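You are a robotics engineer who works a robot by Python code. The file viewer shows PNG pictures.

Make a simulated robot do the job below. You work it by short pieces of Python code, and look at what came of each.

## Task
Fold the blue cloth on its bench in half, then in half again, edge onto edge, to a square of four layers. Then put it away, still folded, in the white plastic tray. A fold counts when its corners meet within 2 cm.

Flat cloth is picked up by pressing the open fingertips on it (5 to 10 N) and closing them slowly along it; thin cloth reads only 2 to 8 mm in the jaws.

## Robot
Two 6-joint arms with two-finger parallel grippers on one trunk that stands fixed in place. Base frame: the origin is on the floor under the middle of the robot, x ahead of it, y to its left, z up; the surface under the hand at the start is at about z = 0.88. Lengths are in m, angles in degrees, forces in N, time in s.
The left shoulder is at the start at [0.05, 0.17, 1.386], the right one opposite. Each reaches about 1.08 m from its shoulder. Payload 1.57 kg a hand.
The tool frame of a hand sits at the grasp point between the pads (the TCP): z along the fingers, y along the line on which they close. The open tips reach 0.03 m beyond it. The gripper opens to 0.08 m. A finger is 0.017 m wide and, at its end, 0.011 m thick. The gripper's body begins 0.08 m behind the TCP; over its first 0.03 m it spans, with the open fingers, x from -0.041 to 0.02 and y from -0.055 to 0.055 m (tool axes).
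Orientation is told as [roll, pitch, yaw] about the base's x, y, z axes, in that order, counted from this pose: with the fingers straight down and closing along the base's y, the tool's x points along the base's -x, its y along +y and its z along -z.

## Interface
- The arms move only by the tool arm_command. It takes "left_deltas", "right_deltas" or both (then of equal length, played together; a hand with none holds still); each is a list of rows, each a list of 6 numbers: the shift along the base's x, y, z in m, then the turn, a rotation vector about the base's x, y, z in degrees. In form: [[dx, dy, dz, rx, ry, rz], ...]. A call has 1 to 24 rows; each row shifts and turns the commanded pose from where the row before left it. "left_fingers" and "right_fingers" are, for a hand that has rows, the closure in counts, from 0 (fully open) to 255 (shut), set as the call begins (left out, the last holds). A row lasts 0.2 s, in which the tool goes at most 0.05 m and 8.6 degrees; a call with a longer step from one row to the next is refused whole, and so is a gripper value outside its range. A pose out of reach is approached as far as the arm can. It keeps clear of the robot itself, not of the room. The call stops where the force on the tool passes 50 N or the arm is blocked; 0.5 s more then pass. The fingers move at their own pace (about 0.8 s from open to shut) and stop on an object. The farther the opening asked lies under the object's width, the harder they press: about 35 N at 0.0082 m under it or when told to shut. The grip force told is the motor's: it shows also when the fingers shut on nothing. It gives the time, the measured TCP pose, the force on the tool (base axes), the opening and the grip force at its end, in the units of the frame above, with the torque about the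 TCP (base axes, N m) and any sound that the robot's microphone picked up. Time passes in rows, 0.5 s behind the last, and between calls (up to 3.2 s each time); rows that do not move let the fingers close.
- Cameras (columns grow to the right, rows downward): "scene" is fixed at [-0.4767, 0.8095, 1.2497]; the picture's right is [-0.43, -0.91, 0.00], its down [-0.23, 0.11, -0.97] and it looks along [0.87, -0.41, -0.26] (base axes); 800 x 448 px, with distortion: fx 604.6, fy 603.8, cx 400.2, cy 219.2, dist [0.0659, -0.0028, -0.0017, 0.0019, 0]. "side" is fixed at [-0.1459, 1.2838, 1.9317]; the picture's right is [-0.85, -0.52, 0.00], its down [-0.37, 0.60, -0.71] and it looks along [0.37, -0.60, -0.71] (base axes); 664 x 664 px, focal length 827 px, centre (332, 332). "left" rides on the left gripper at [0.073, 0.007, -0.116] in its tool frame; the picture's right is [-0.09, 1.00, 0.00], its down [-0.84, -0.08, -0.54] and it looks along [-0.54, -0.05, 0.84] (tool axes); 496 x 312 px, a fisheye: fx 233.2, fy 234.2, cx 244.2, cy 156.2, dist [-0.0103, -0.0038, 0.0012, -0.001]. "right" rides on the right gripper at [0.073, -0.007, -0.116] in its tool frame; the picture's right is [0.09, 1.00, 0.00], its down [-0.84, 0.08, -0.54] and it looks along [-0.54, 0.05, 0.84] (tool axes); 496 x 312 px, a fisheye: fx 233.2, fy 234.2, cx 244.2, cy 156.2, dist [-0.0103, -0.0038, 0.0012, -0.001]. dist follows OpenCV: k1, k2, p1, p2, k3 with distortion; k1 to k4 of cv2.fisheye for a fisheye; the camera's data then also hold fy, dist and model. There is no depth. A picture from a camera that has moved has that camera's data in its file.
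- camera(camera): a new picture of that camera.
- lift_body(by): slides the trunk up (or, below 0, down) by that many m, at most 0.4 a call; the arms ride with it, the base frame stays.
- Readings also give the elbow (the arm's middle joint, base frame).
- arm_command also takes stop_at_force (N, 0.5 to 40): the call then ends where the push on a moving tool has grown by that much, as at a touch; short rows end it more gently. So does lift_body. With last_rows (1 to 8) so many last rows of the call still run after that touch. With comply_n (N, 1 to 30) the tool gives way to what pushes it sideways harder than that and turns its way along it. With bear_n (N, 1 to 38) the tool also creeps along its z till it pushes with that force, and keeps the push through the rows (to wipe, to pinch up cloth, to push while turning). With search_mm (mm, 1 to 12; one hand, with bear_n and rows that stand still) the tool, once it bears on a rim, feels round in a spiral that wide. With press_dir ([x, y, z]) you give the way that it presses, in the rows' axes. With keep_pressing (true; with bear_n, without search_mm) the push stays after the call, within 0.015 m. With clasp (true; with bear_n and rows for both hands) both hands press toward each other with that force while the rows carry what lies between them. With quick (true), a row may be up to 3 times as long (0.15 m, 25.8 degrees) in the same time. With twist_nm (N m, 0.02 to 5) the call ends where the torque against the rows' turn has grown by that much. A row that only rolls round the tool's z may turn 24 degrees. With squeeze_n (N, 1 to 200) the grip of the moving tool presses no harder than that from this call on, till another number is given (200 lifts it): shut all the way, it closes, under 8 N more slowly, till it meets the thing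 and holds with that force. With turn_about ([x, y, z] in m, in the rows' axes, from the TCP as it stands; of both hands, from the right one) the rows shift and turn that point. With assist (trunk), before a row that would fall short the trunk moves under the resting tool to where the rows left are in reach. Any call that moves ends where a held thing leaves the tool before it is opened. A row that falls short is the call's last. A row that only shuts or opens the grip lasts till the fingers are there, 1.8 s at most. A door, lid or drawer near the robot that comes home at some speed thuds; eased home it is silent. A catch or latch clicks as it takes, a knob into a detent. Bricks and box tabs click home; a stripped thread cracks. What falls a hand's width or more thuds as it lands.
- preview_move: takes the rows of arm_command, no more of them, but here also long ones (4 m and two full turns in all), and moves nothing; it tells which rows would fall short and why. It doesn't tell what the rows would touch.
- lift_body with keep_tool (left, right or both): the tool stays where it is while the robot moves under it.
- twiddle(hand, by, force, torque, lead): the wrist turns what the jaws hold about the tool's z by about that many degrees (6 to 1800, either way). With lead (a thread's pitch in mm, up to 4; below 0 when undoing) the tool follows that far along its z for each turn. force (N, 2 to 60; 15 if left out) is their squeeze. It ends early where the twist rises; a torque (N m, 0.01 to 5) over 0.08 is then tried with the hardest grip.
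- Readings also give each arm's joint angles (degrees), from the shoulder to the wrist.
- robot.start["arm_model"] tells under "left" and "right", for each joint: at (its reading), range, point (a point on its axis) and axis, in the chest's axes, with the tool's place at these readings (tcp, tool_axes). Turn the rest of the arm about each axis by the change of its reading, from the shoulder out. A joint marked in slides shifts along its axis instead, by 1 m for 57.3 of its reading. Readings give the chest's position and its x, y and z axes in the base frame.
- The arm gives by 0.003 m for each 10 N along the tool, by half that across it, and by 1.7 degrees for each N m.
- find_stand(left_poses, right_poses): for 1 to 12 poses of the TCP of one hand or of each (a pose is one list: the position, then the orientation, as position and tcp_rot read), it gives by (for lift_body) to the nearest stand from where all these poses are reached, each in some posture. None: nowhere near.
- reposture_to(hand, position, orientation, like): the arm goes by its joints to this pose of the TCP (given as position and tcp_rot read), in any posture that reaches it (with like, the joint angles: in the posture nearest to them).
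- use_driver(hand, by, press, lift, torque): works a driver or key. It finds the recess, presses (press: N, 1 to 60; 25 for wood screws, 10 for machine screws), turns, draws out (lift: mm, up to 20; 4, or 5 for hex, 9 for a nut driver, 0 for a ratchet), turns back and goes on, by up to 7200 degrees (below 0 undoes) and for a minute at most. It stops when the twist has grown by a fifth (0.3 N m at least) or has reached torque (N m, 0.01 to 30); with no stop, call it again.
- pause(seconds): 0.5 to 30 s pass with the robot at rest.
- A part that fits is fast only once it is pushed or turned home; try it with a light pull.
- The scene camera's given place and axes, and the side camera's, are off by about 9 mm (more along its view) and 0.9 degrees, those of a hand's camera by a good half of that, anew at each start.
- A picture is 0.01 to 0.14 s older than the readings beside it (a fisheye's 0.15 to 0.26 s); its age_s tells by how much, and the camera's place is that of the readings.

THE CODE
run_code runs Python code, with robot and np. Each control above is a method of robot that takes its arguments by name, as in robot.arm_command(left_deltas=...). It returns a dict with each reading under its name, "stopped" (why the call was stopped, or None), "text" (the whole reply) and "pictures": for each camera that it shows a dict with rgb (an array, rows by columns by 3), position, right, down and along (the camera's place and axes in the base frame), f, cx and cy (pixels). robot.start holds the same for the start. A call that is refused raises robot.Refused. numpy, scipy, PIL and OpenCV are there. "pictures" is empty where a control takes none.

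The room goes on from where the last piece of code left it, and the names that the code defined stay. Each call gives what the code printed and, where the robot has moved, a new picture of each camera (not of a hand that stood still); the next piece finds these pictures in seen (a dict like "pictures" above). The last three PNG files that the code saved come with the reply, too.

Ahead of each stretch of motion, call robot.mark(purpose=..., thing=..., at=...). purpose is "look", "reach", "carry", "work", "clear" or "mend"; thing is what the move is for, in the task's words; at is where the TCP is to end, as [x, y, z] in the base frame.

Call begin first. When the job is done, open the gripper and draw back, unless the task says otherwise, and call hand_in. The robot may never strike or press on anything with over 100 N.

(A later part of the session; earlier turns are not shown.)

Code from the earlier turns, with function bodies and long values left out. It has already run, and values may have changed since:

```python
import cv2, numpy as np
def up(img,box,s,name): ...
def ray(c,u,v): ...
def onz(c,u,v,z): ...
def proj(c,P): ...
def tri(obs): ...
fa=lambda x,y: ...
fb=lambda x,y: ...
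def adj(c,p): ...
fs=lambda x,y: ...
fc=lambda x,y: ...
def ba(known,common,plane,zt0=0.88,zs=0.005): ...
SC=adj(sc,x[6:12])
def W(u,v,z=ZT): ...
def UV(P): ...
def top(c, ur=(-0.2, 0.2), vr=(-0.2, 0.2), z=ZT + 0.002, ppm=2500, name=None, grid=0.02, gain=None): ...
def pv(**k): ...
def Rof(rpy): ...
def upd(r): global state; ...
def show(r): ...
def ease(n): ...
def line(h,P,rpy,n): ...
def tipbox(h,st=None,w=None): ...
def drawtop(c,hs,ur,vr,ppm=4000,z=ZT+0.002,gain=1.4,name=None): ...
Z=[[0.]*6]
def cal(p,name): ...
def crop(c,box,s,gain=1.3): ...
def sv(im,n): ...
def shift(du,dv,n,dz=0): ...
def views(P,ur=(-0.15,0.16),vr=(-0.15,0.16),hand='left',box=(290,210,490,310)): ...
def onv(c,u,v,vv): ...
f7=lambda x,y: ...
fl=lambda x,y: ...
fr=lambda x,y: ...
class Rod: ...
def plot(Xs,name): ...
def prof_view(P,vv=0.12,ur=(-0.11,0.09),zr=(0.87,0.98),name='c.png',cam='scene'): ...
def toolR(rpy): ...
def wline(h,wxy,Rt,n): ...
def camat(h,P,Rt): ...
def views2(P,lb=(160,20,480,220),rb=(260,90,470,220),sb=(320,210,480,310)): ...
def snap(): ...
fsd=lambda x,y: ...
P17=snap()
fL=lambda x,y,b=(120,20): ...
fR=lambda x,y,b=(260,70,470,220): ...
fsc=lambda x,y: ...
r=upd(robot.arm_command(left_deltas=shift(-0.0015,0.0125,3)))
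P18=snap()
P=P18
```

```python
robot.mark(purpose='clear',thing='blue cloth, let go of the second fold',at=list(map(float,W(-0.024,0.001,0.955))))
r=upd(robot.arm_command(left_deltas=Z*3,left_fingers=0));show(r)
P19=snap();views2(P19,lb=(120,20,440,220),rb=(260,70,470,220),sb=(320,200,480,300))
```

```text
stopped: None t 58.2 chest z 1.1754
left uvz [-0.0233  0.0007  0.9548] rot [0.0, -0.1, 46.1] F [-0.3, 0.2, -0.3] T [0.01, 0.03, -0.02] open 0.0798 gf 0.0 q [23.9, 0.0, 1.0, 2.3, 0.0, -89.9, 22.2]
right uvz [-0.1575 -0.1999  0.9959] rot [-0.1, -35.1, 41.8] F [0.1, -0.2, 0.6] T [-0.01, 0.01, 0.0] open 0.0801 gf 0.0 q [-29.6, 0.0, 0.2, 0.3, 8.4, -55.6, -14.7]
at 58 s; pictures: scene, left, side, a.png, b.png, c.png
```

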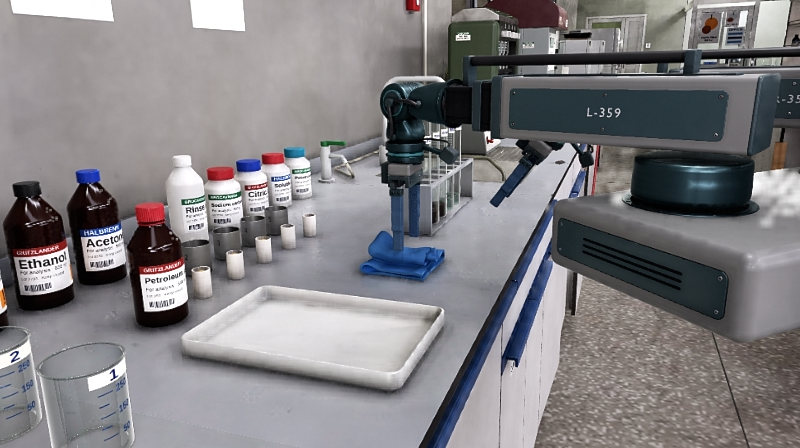

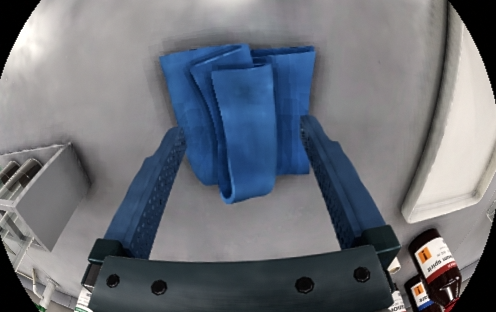

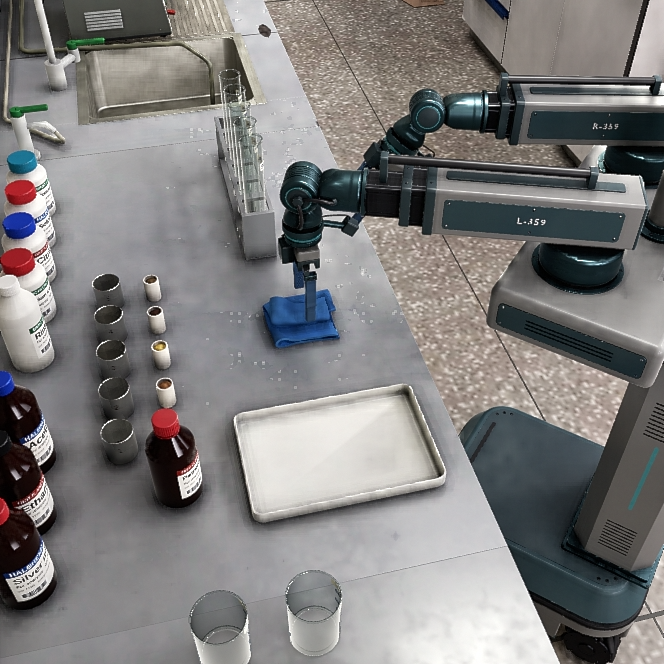

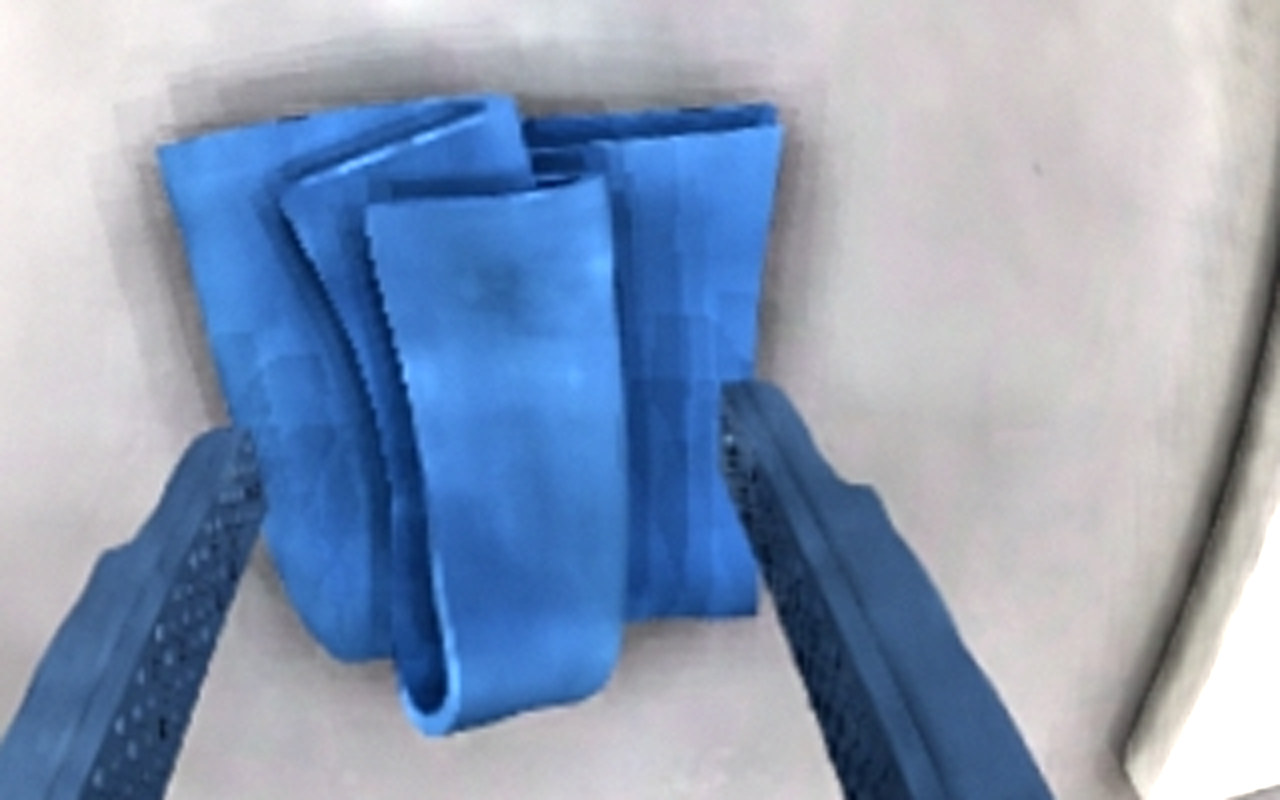

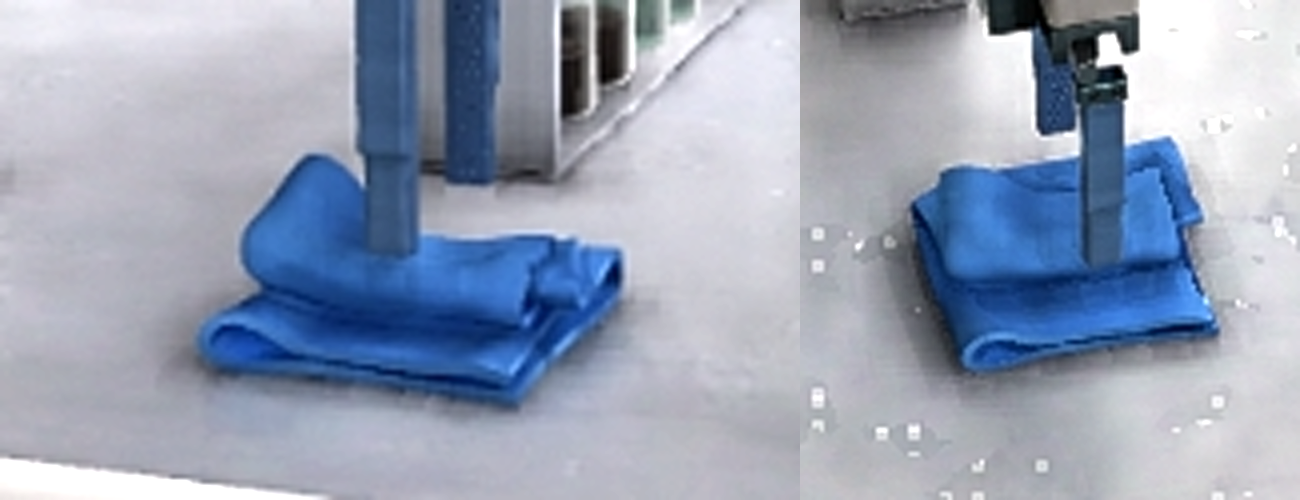

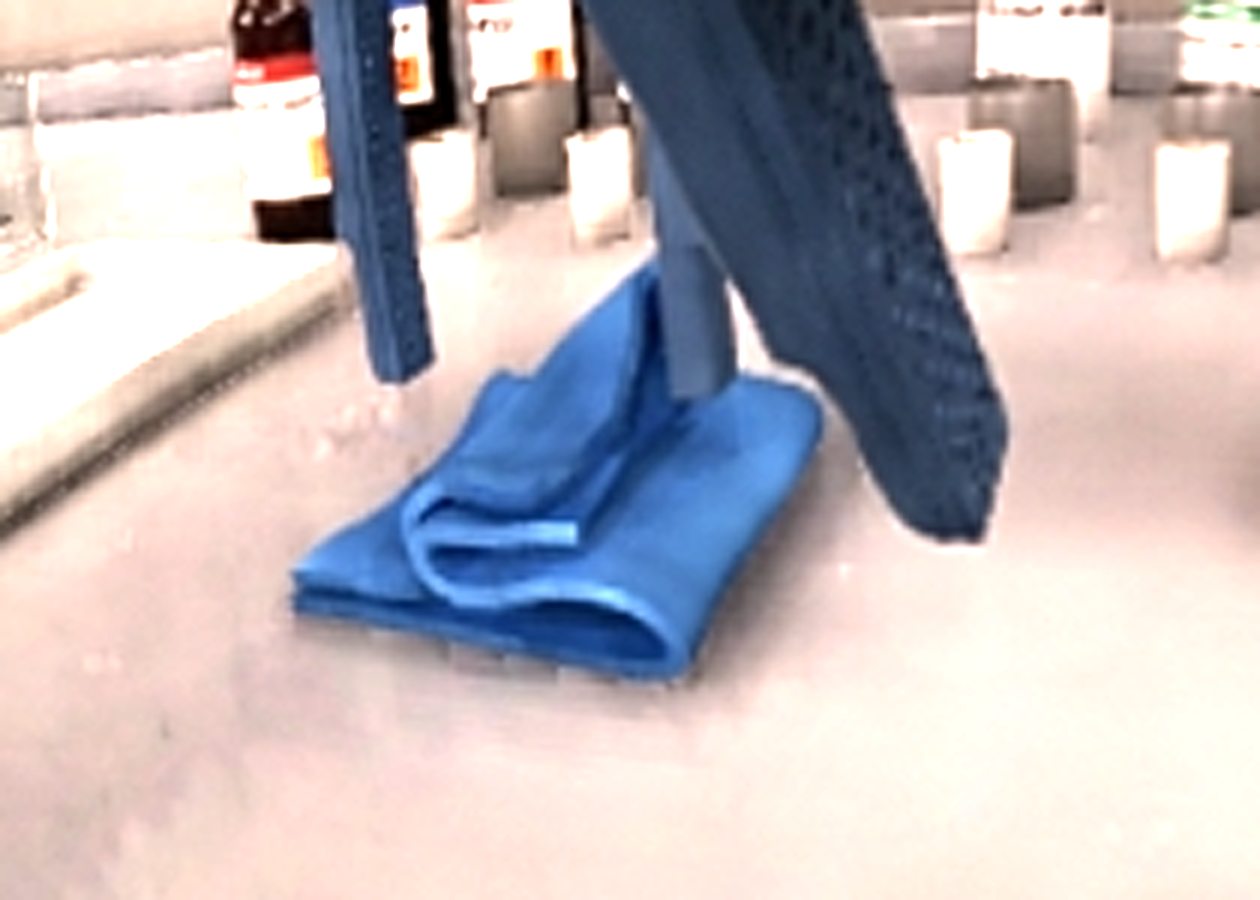

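```python
P=P19
def match(ca,pa,cb,curve):
    best=None
    cv=np.array(curve,float)
    for i in range(len(cv)-1):
        for t in np.linspace(0,1,20):
            q=cv[i]*(1-t)+cv[i+1]*t
            X,e=tri([(ca,*pa),(cb,*q)])
            if best is None or e[0]<best[1]:best=(X,e[0])
    return UV(best[0]),best[1]
for nm,a,b in[('outer flap corner',(282,187),(577,535)),('inner flap corner',(367,207),(520,505)),('loop side top',(435,730),(650,265)),('outer bend',(512,100),(407,525)),('apex',(162,150),(690,650))]:
    X,e=tri([(P['left'],*fL(*a)),(P['right'],*fR(*b))]);print(nm,UV(X),e)
cur=[fR(*p) for p in[(520,505),(560,490),(600,440),(625,380),(635,300),(650,265)]]
for a in[(380,290),(402,380),(425,480),(440,600)]: print('inner edge',match(P['left'],fL(*a),P['right'],cur))
cur=[fR(*p) for p in[(577,540),(610,480),(635,440),(690,400)]]
for a in[(320,270),(355,350),(385,450),(393,550)]: print('outer edge',match(P['left'],fL(*a),P['right'],cur))
im=crop(P['right'],(330,100,430,190),12,2.0)[::-1,::-1].copy()
for v in np.arange(-0.06,0.05,0.02):
    q=proj(P['right'],[W(-0.024,v,z) for z in(0.89,0.90,0.91,0.92,0.93)])
    for p in q: cv2.circle(im,(int((430-p[0]-0.5)*12),int((190-p[1]-0.5)*12)),3,(255,0,0),-1)
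sv(im,'a.png')
sv(np.hstack([crop(P['side'],(250,270,350,360),8,1.4),crop(P['scene'],(350,210,460,300),8,1.4)]),'b.png')
```

```text
outer flap corner [-0.0697 -0.0348  0.9141] [0.0012, 0.0012]
inner flap corner [-0.0668 -0.0191  0.918 ] [0.0022, 0.0022]
loop side top [ 0.018  -0.0083  0.9466] [0.0051, 0.0051]
outer bend [-0.083   0.004   0.9172] [0.0005, 0.0005]
apex [-0.0758 -0.063   0.8948] [0.0012, 0.0012]
inner edge (array([-0.0498, -0.0194,  0.9162]), 0.0001)
inner edge (array([-0.0328, -0.0164,  0.9167]), 0.0)
inner edge (array([-0.0153, -0.0126,  0.922 ]), 0.0001)
inner edge (array([-0.0001, -0.0096,  0.9384]), 0.0001)
outer edge (array([-0.0534, -0.0301,  0.9147]), 0.0001)
outer edge (array([-0.0378, -0.025 ,  0.914 ]), 0.0001)
outer edge (array([-0.0171, -0.0208,  0.9131]), 0.0002)
outer edge (array([ 0.0056, -0.0203,  0.912 ]), 0.001)
at 58 s; pictures: a.png, b.png
```

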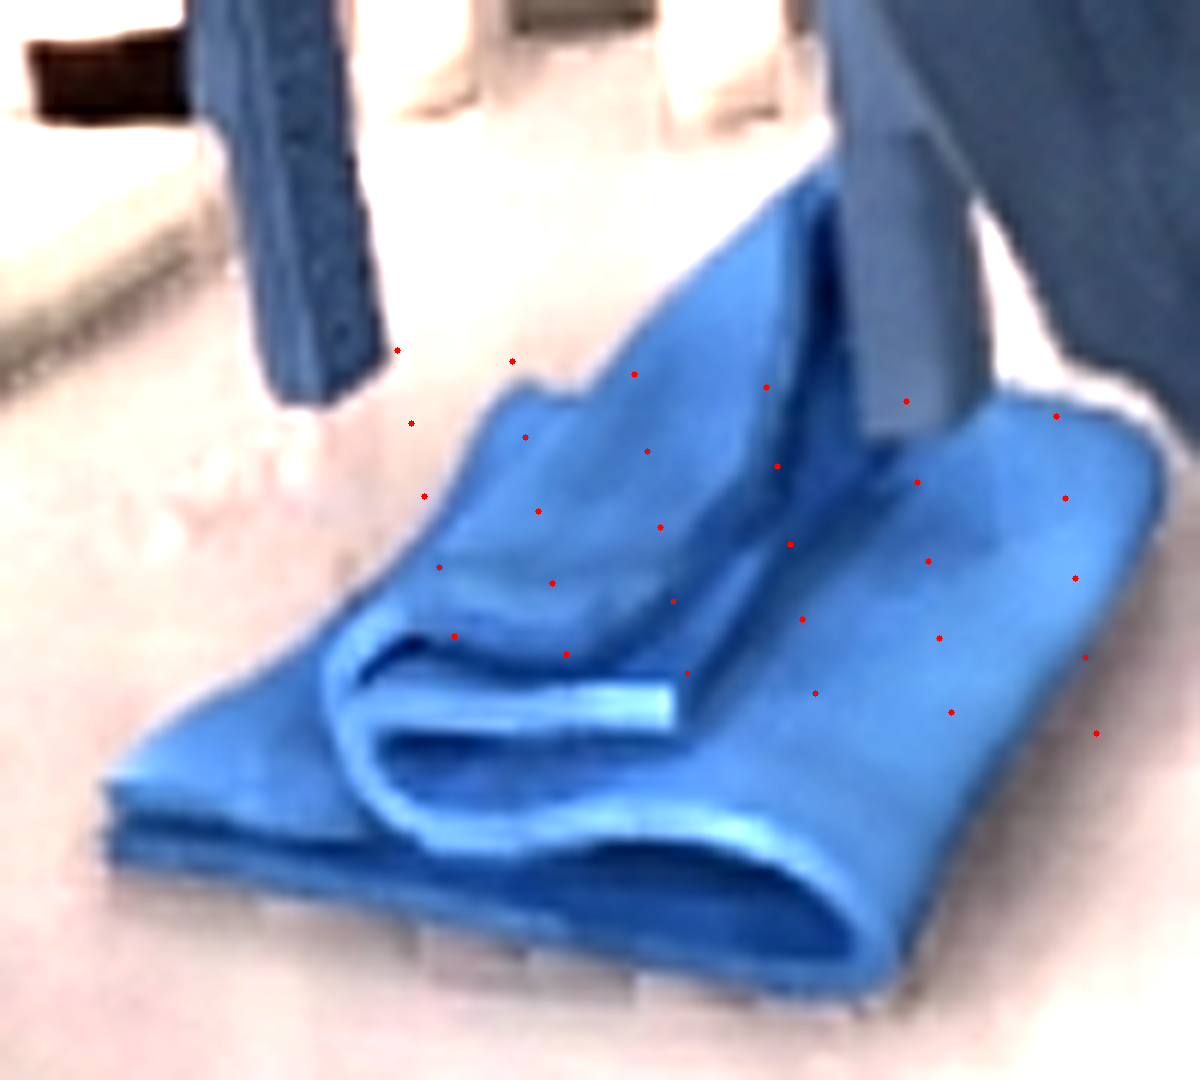

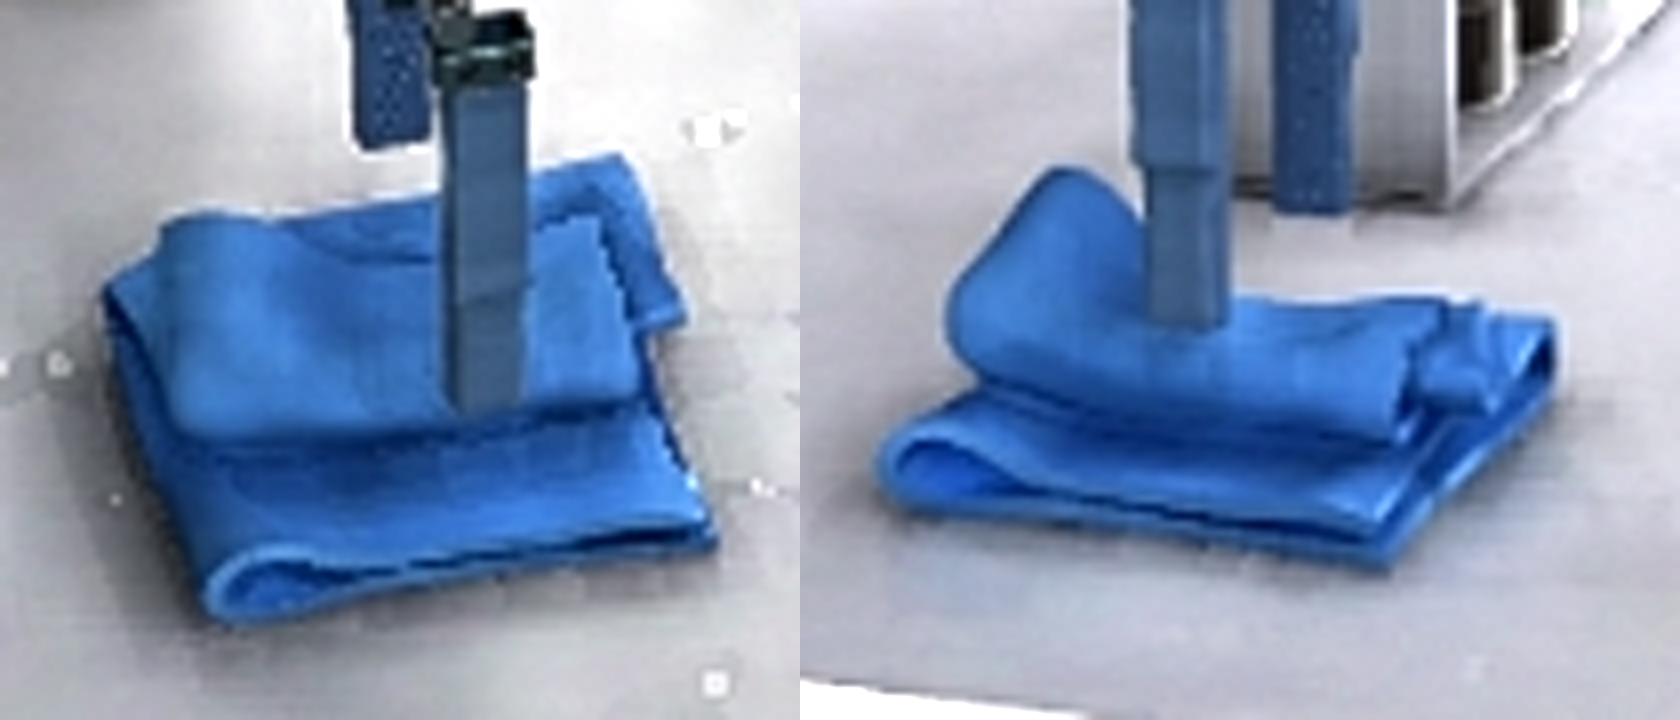

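```python
robot.mark(purpose='mend',thing='blue cloth, stroke the turned-back end flat',at=list(map(float,W(-0.027,0.046,0.939))))
r=upd(robot.lift_body(by=-0.016));show(r)
r=upd(robot.arm_command(left_deltas=shift(-0.004,0.045,7)));show(r)
P20=snap();views2(P20,lb=(80,20,400,220),rb=(260,70,470,220),sb=(320,200,480,300))
```

```text
stopped: None t 59.1 chest z 1.1602
left uvz [-0.0228 -0.0004  0.9384] rot [0.0, -0.1, 46.1] F [-0.3, 0.7, -0.4] T [-0.01, -0.01, 0.0] open 0.0798 gf 0.0 q [23.8, 0.0, 1.0, 2.2, 0.0, -89.9, 22.3]
right uvz [-0.1571 -0.1994  0.9812] rot [-0.1, -35.2, 41.8] F [0.2, -0.1, 0.0] T [0.01, -0.03, -0.01] open 0.0801 gf 0.1 q [-29.6, 0.0, 0.2, 0.3, 8.4, -55.5, -14.7]
stopped: None t 60.9 chest z 1.1602
left uvz [-0.0262  0.0452  0.9397] rot [-0.1, -0.1, 46.1] F [0.0, -0.4, -0.9] T [0.01, -0.01, 0.02] open 0.0798 gf 0.1 q [29.4, 0.0, 0.6, 1.8, 0.0, -89.9, 16.8]
right uvz [-0.1571 -0.1993  0.9812] rot [-0.1, -35.2, 41.8] F [-0.2, -1.1, 0.1] T [0.01, 0.01, 0.0] open 0.0801 gf 0.1 q [-29.6, 0.0, 0.2, 0.3, 8.4, -55.6, -14.7]
at 61 s; pictures: scene, right, left, side, a.png, b.png, c.png
```

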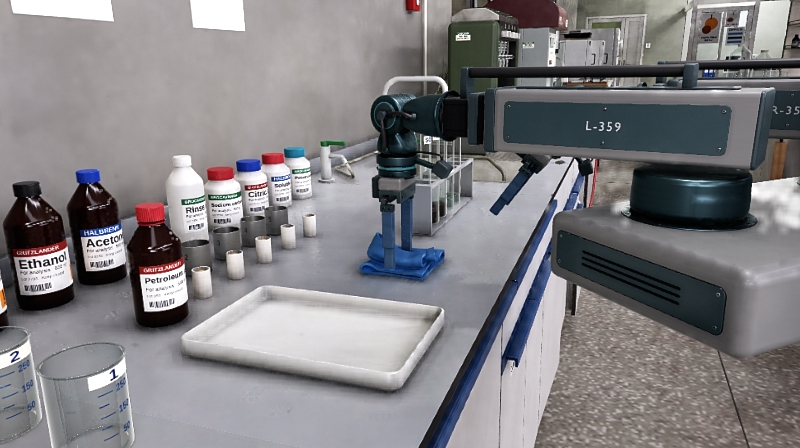

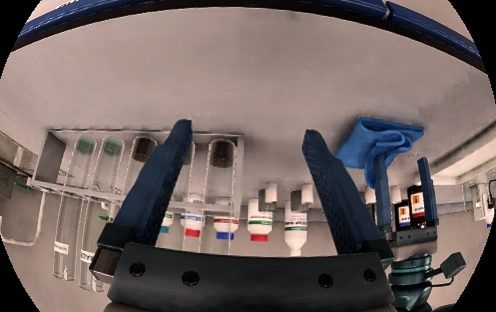

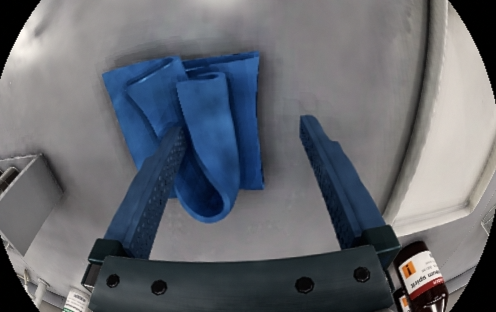

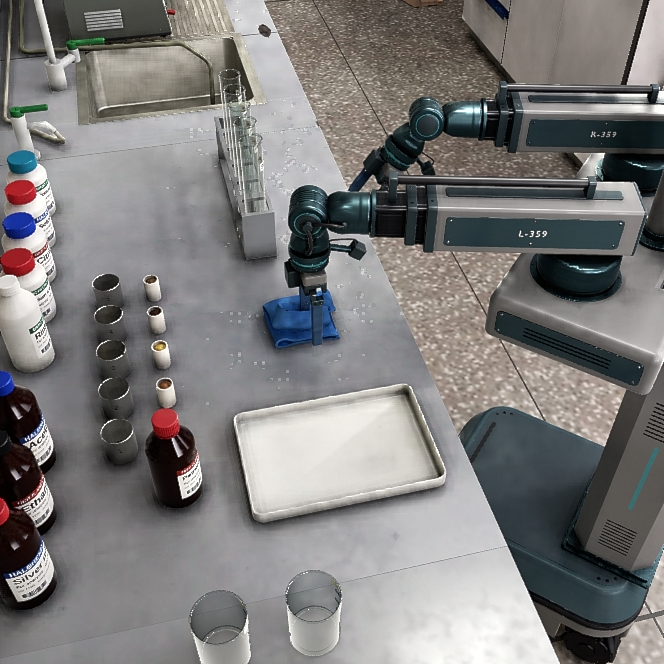

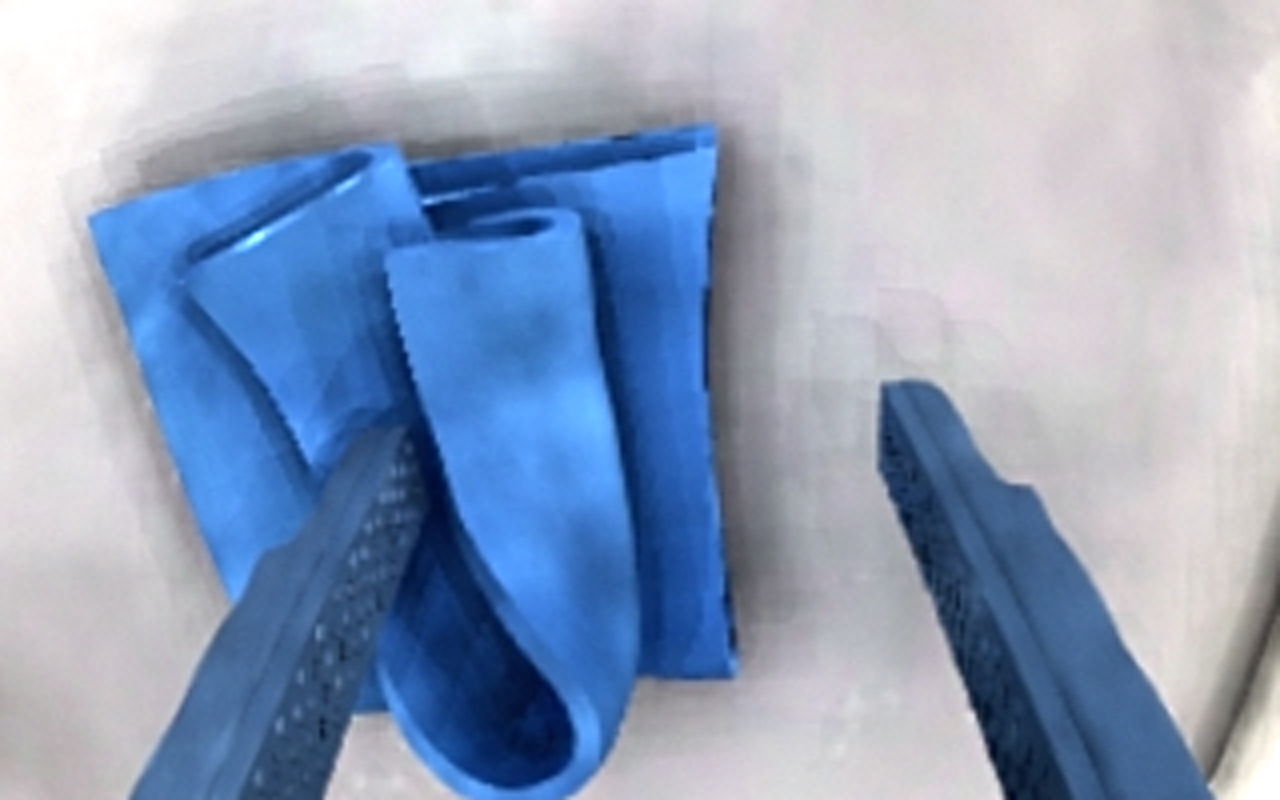

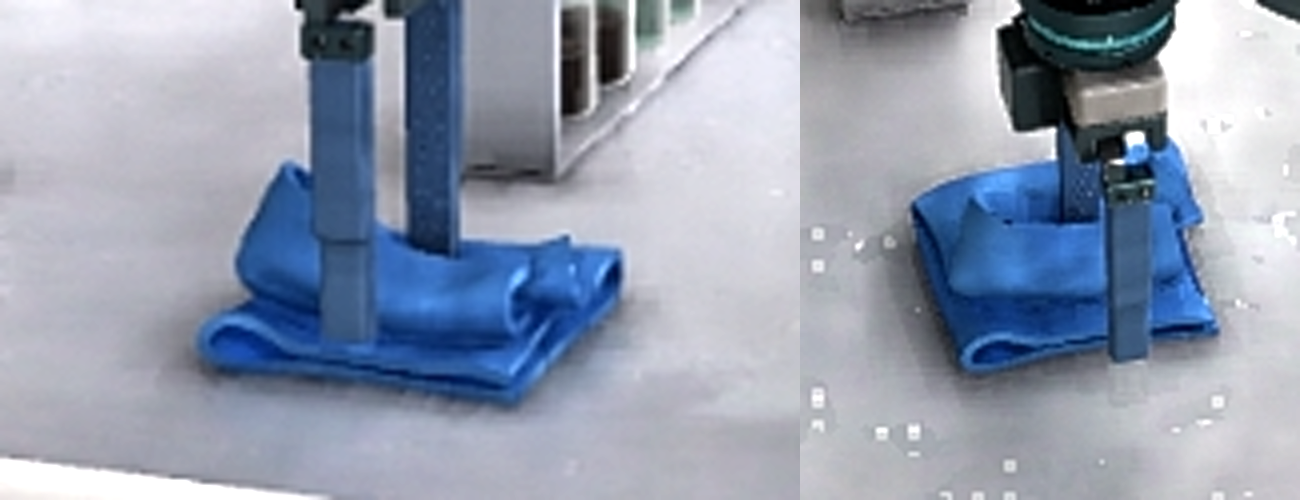

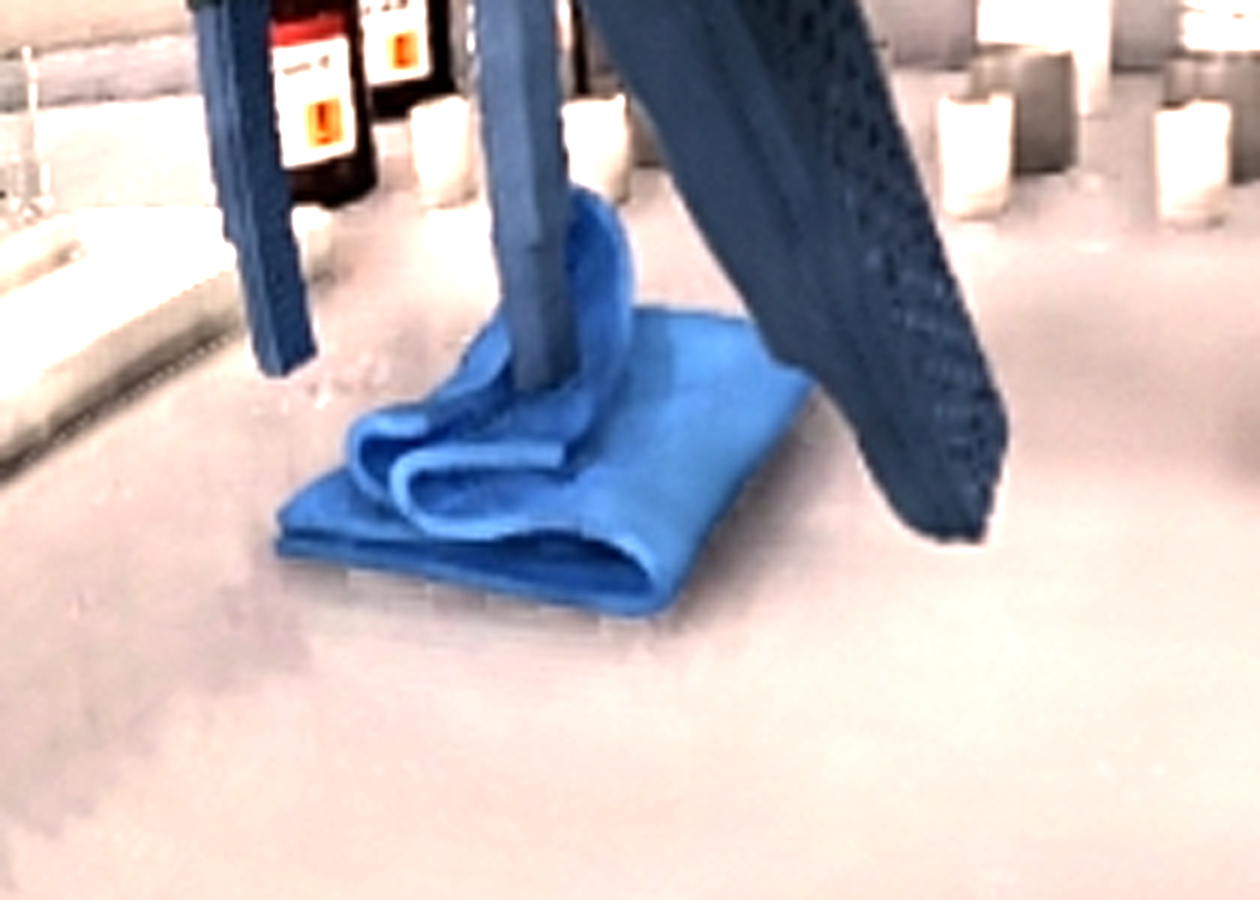

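```python
r=upd(robot.arm_command(left_deltas=shift(-0.002,0.03,5)));show(r)
P21=snap();views2(P21,lb=(50,20,370,240),rb=(260,70,470,220),sb=(320,200,480,300))
```

```text
stopped: None t 62.4 chest z 1.1602
left uvz [-0.0279  0.0739  0.9387] rot [0.0, -0.1, 46.1] F [1.1, -1.0, -0.8] T [-0.03, 0.0, 0.02] open 0.0798 gf 0.0 q [33.0, 0.0, 0.4, 1.6, 0.0, -89.9, 13.1]
right uvz [-0.1571 -0.1993  0.9811] rot [-0.1, -35.2, 41.8] F [-0.2, -0.1, 0.7] T [0.0, 0.03, -0.02] open 0.0801 gf 0.1 q [-29.6, 0.0, 0.2, 0.3, 8.4, -55.6, -14.7]
at 62 s; pictures: scene, left, side, a.png, b.png, c.png
```

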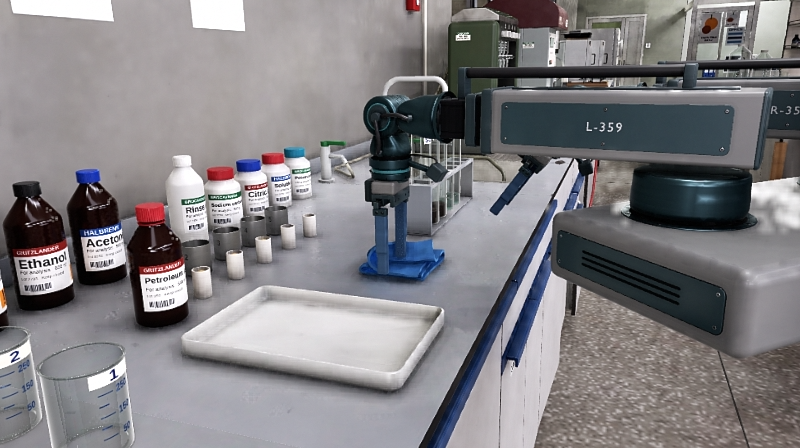

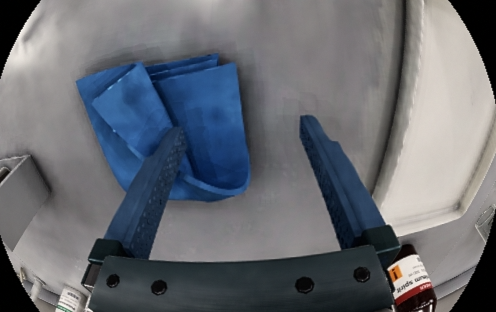

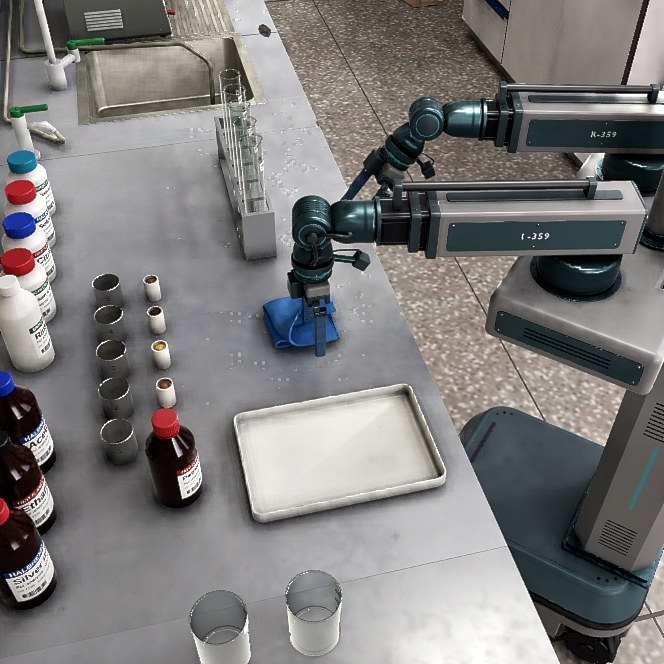

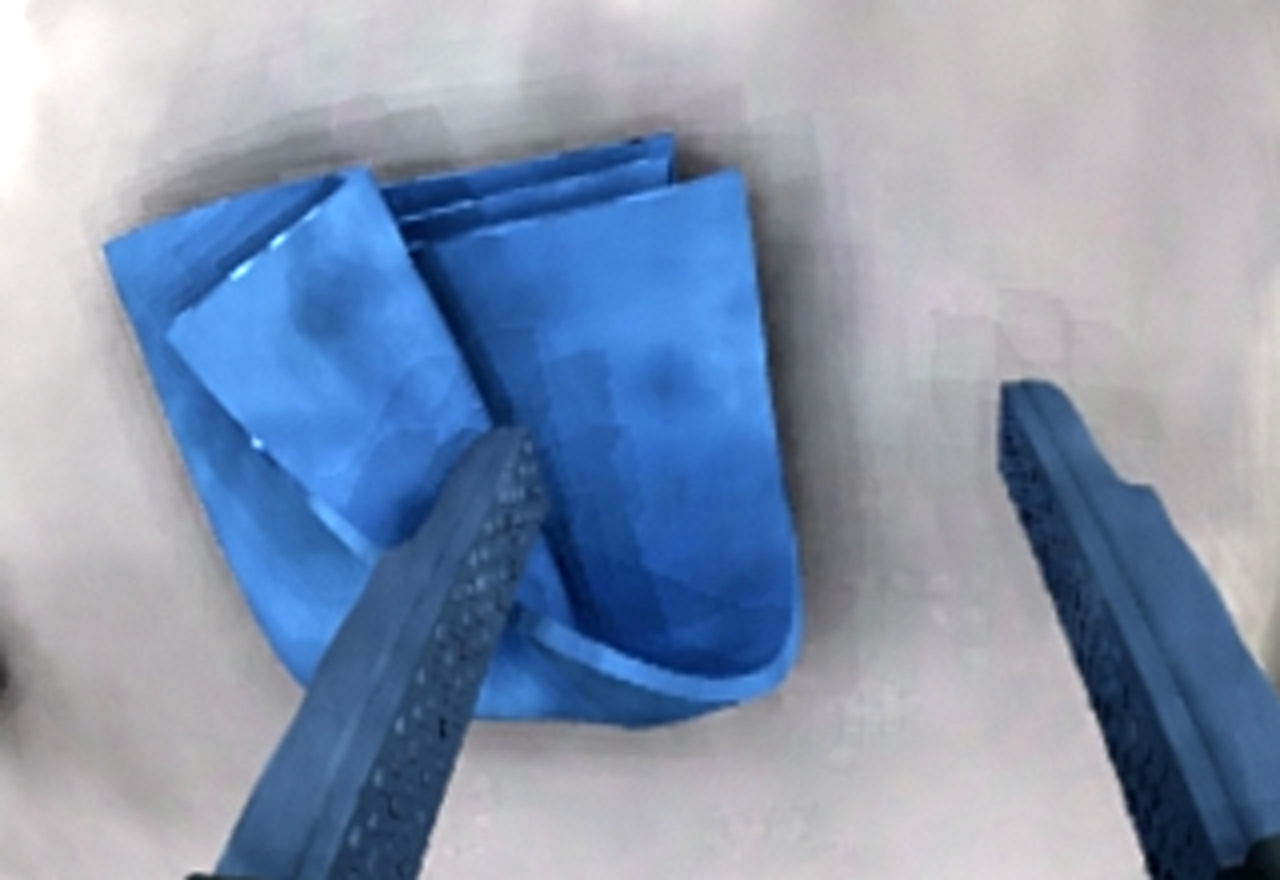

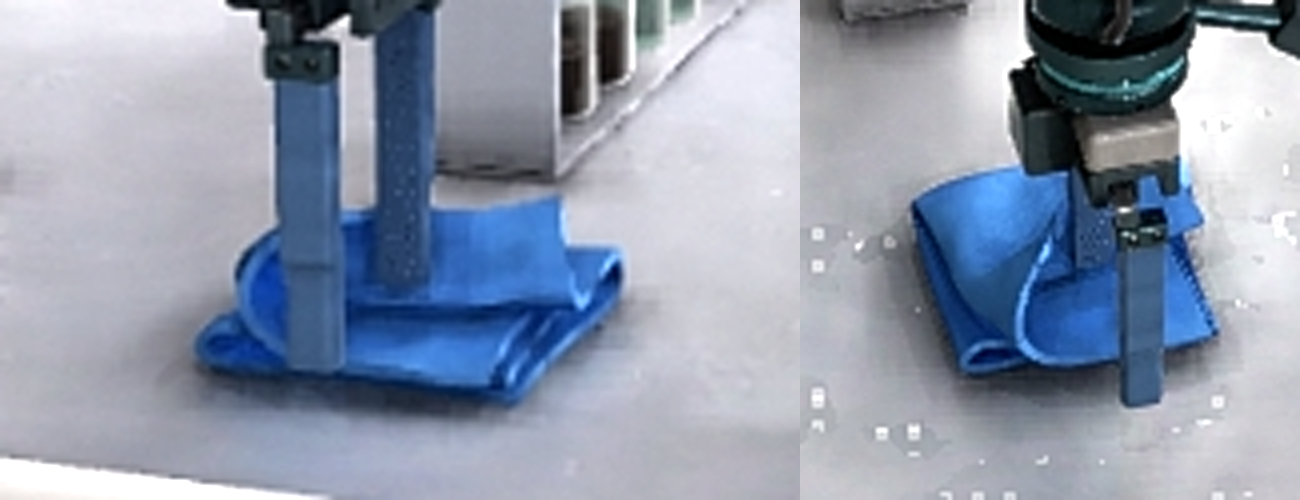

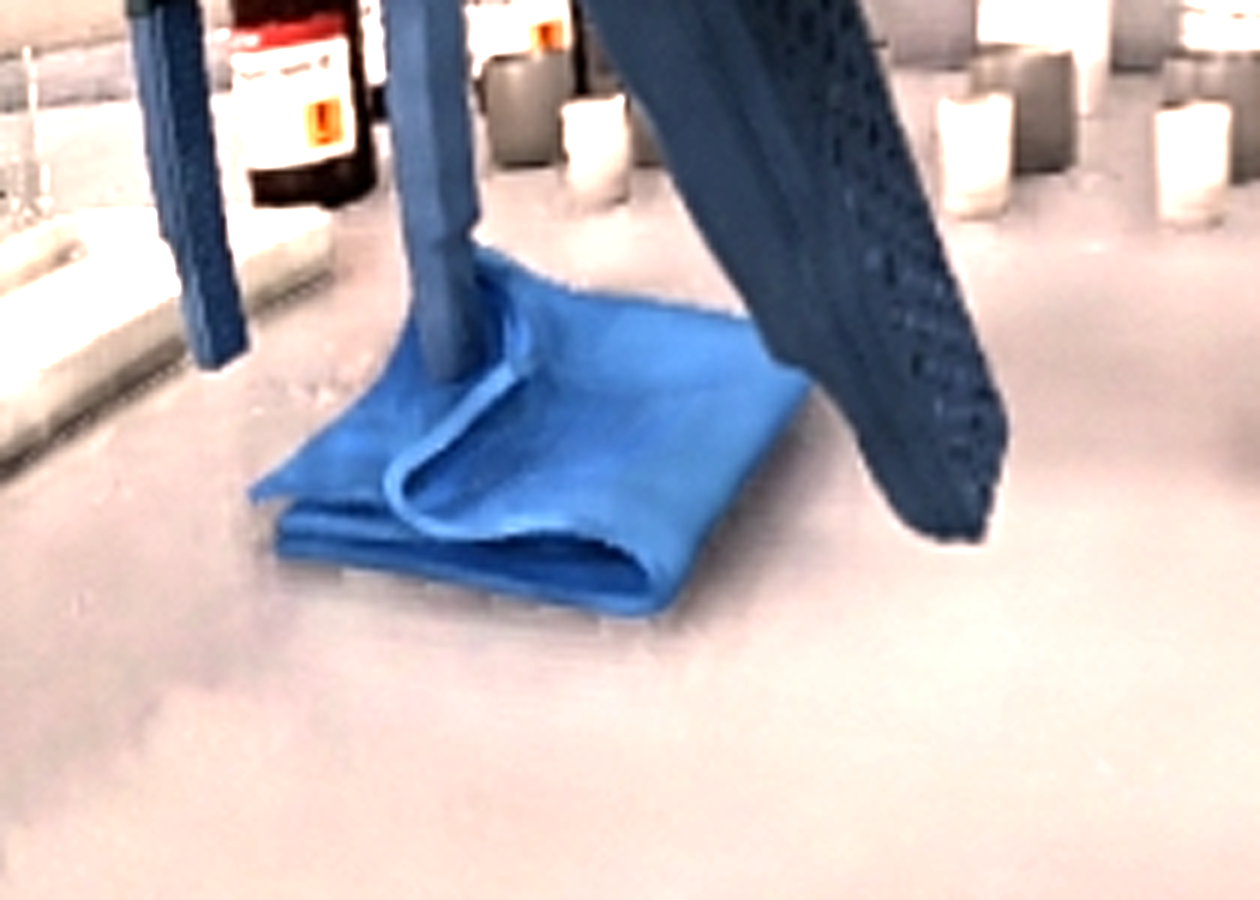

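```python
robot.mark(purpose='clear',thing='blue cloth, let the end fall flat',at=list(map(float,W(-0.028,0.074,0.98))))
r=upd(robot.lift_body(by=0.04));show(r)
P22=snap();views2(P22,lb=(50,20,370,240),rb=(260,50,470,200),sb=(320,200,480,300))
```

```text
stopped: None t 63.3 chest z 1.2004
left uvz [-0.028   0.074   0.9806] rot [0.0, -0.1, 46.1] F [0.0, -0.5, 1.5] T [0.01, 0.01, -0.03] open 0.0798 gf 0.0 q [32.9, 0.0, 0.4, 1.6, 0.0, -89.9, 13.2]
right uvz [-0.1569 -0.1991  1.0215] rot [-0.1, -35.1, 41.8] F [0.6, 0.9, 0.2] T [-0.03, 0.01, 0.02] open 0.0801 gf 0.1 q [-29.5, 0.0, 0.2, 0.3, 8.4, -55.6, -14.8]
at 64 s; pictures: scene, right, left, side, a.png, b.png, c.png
```

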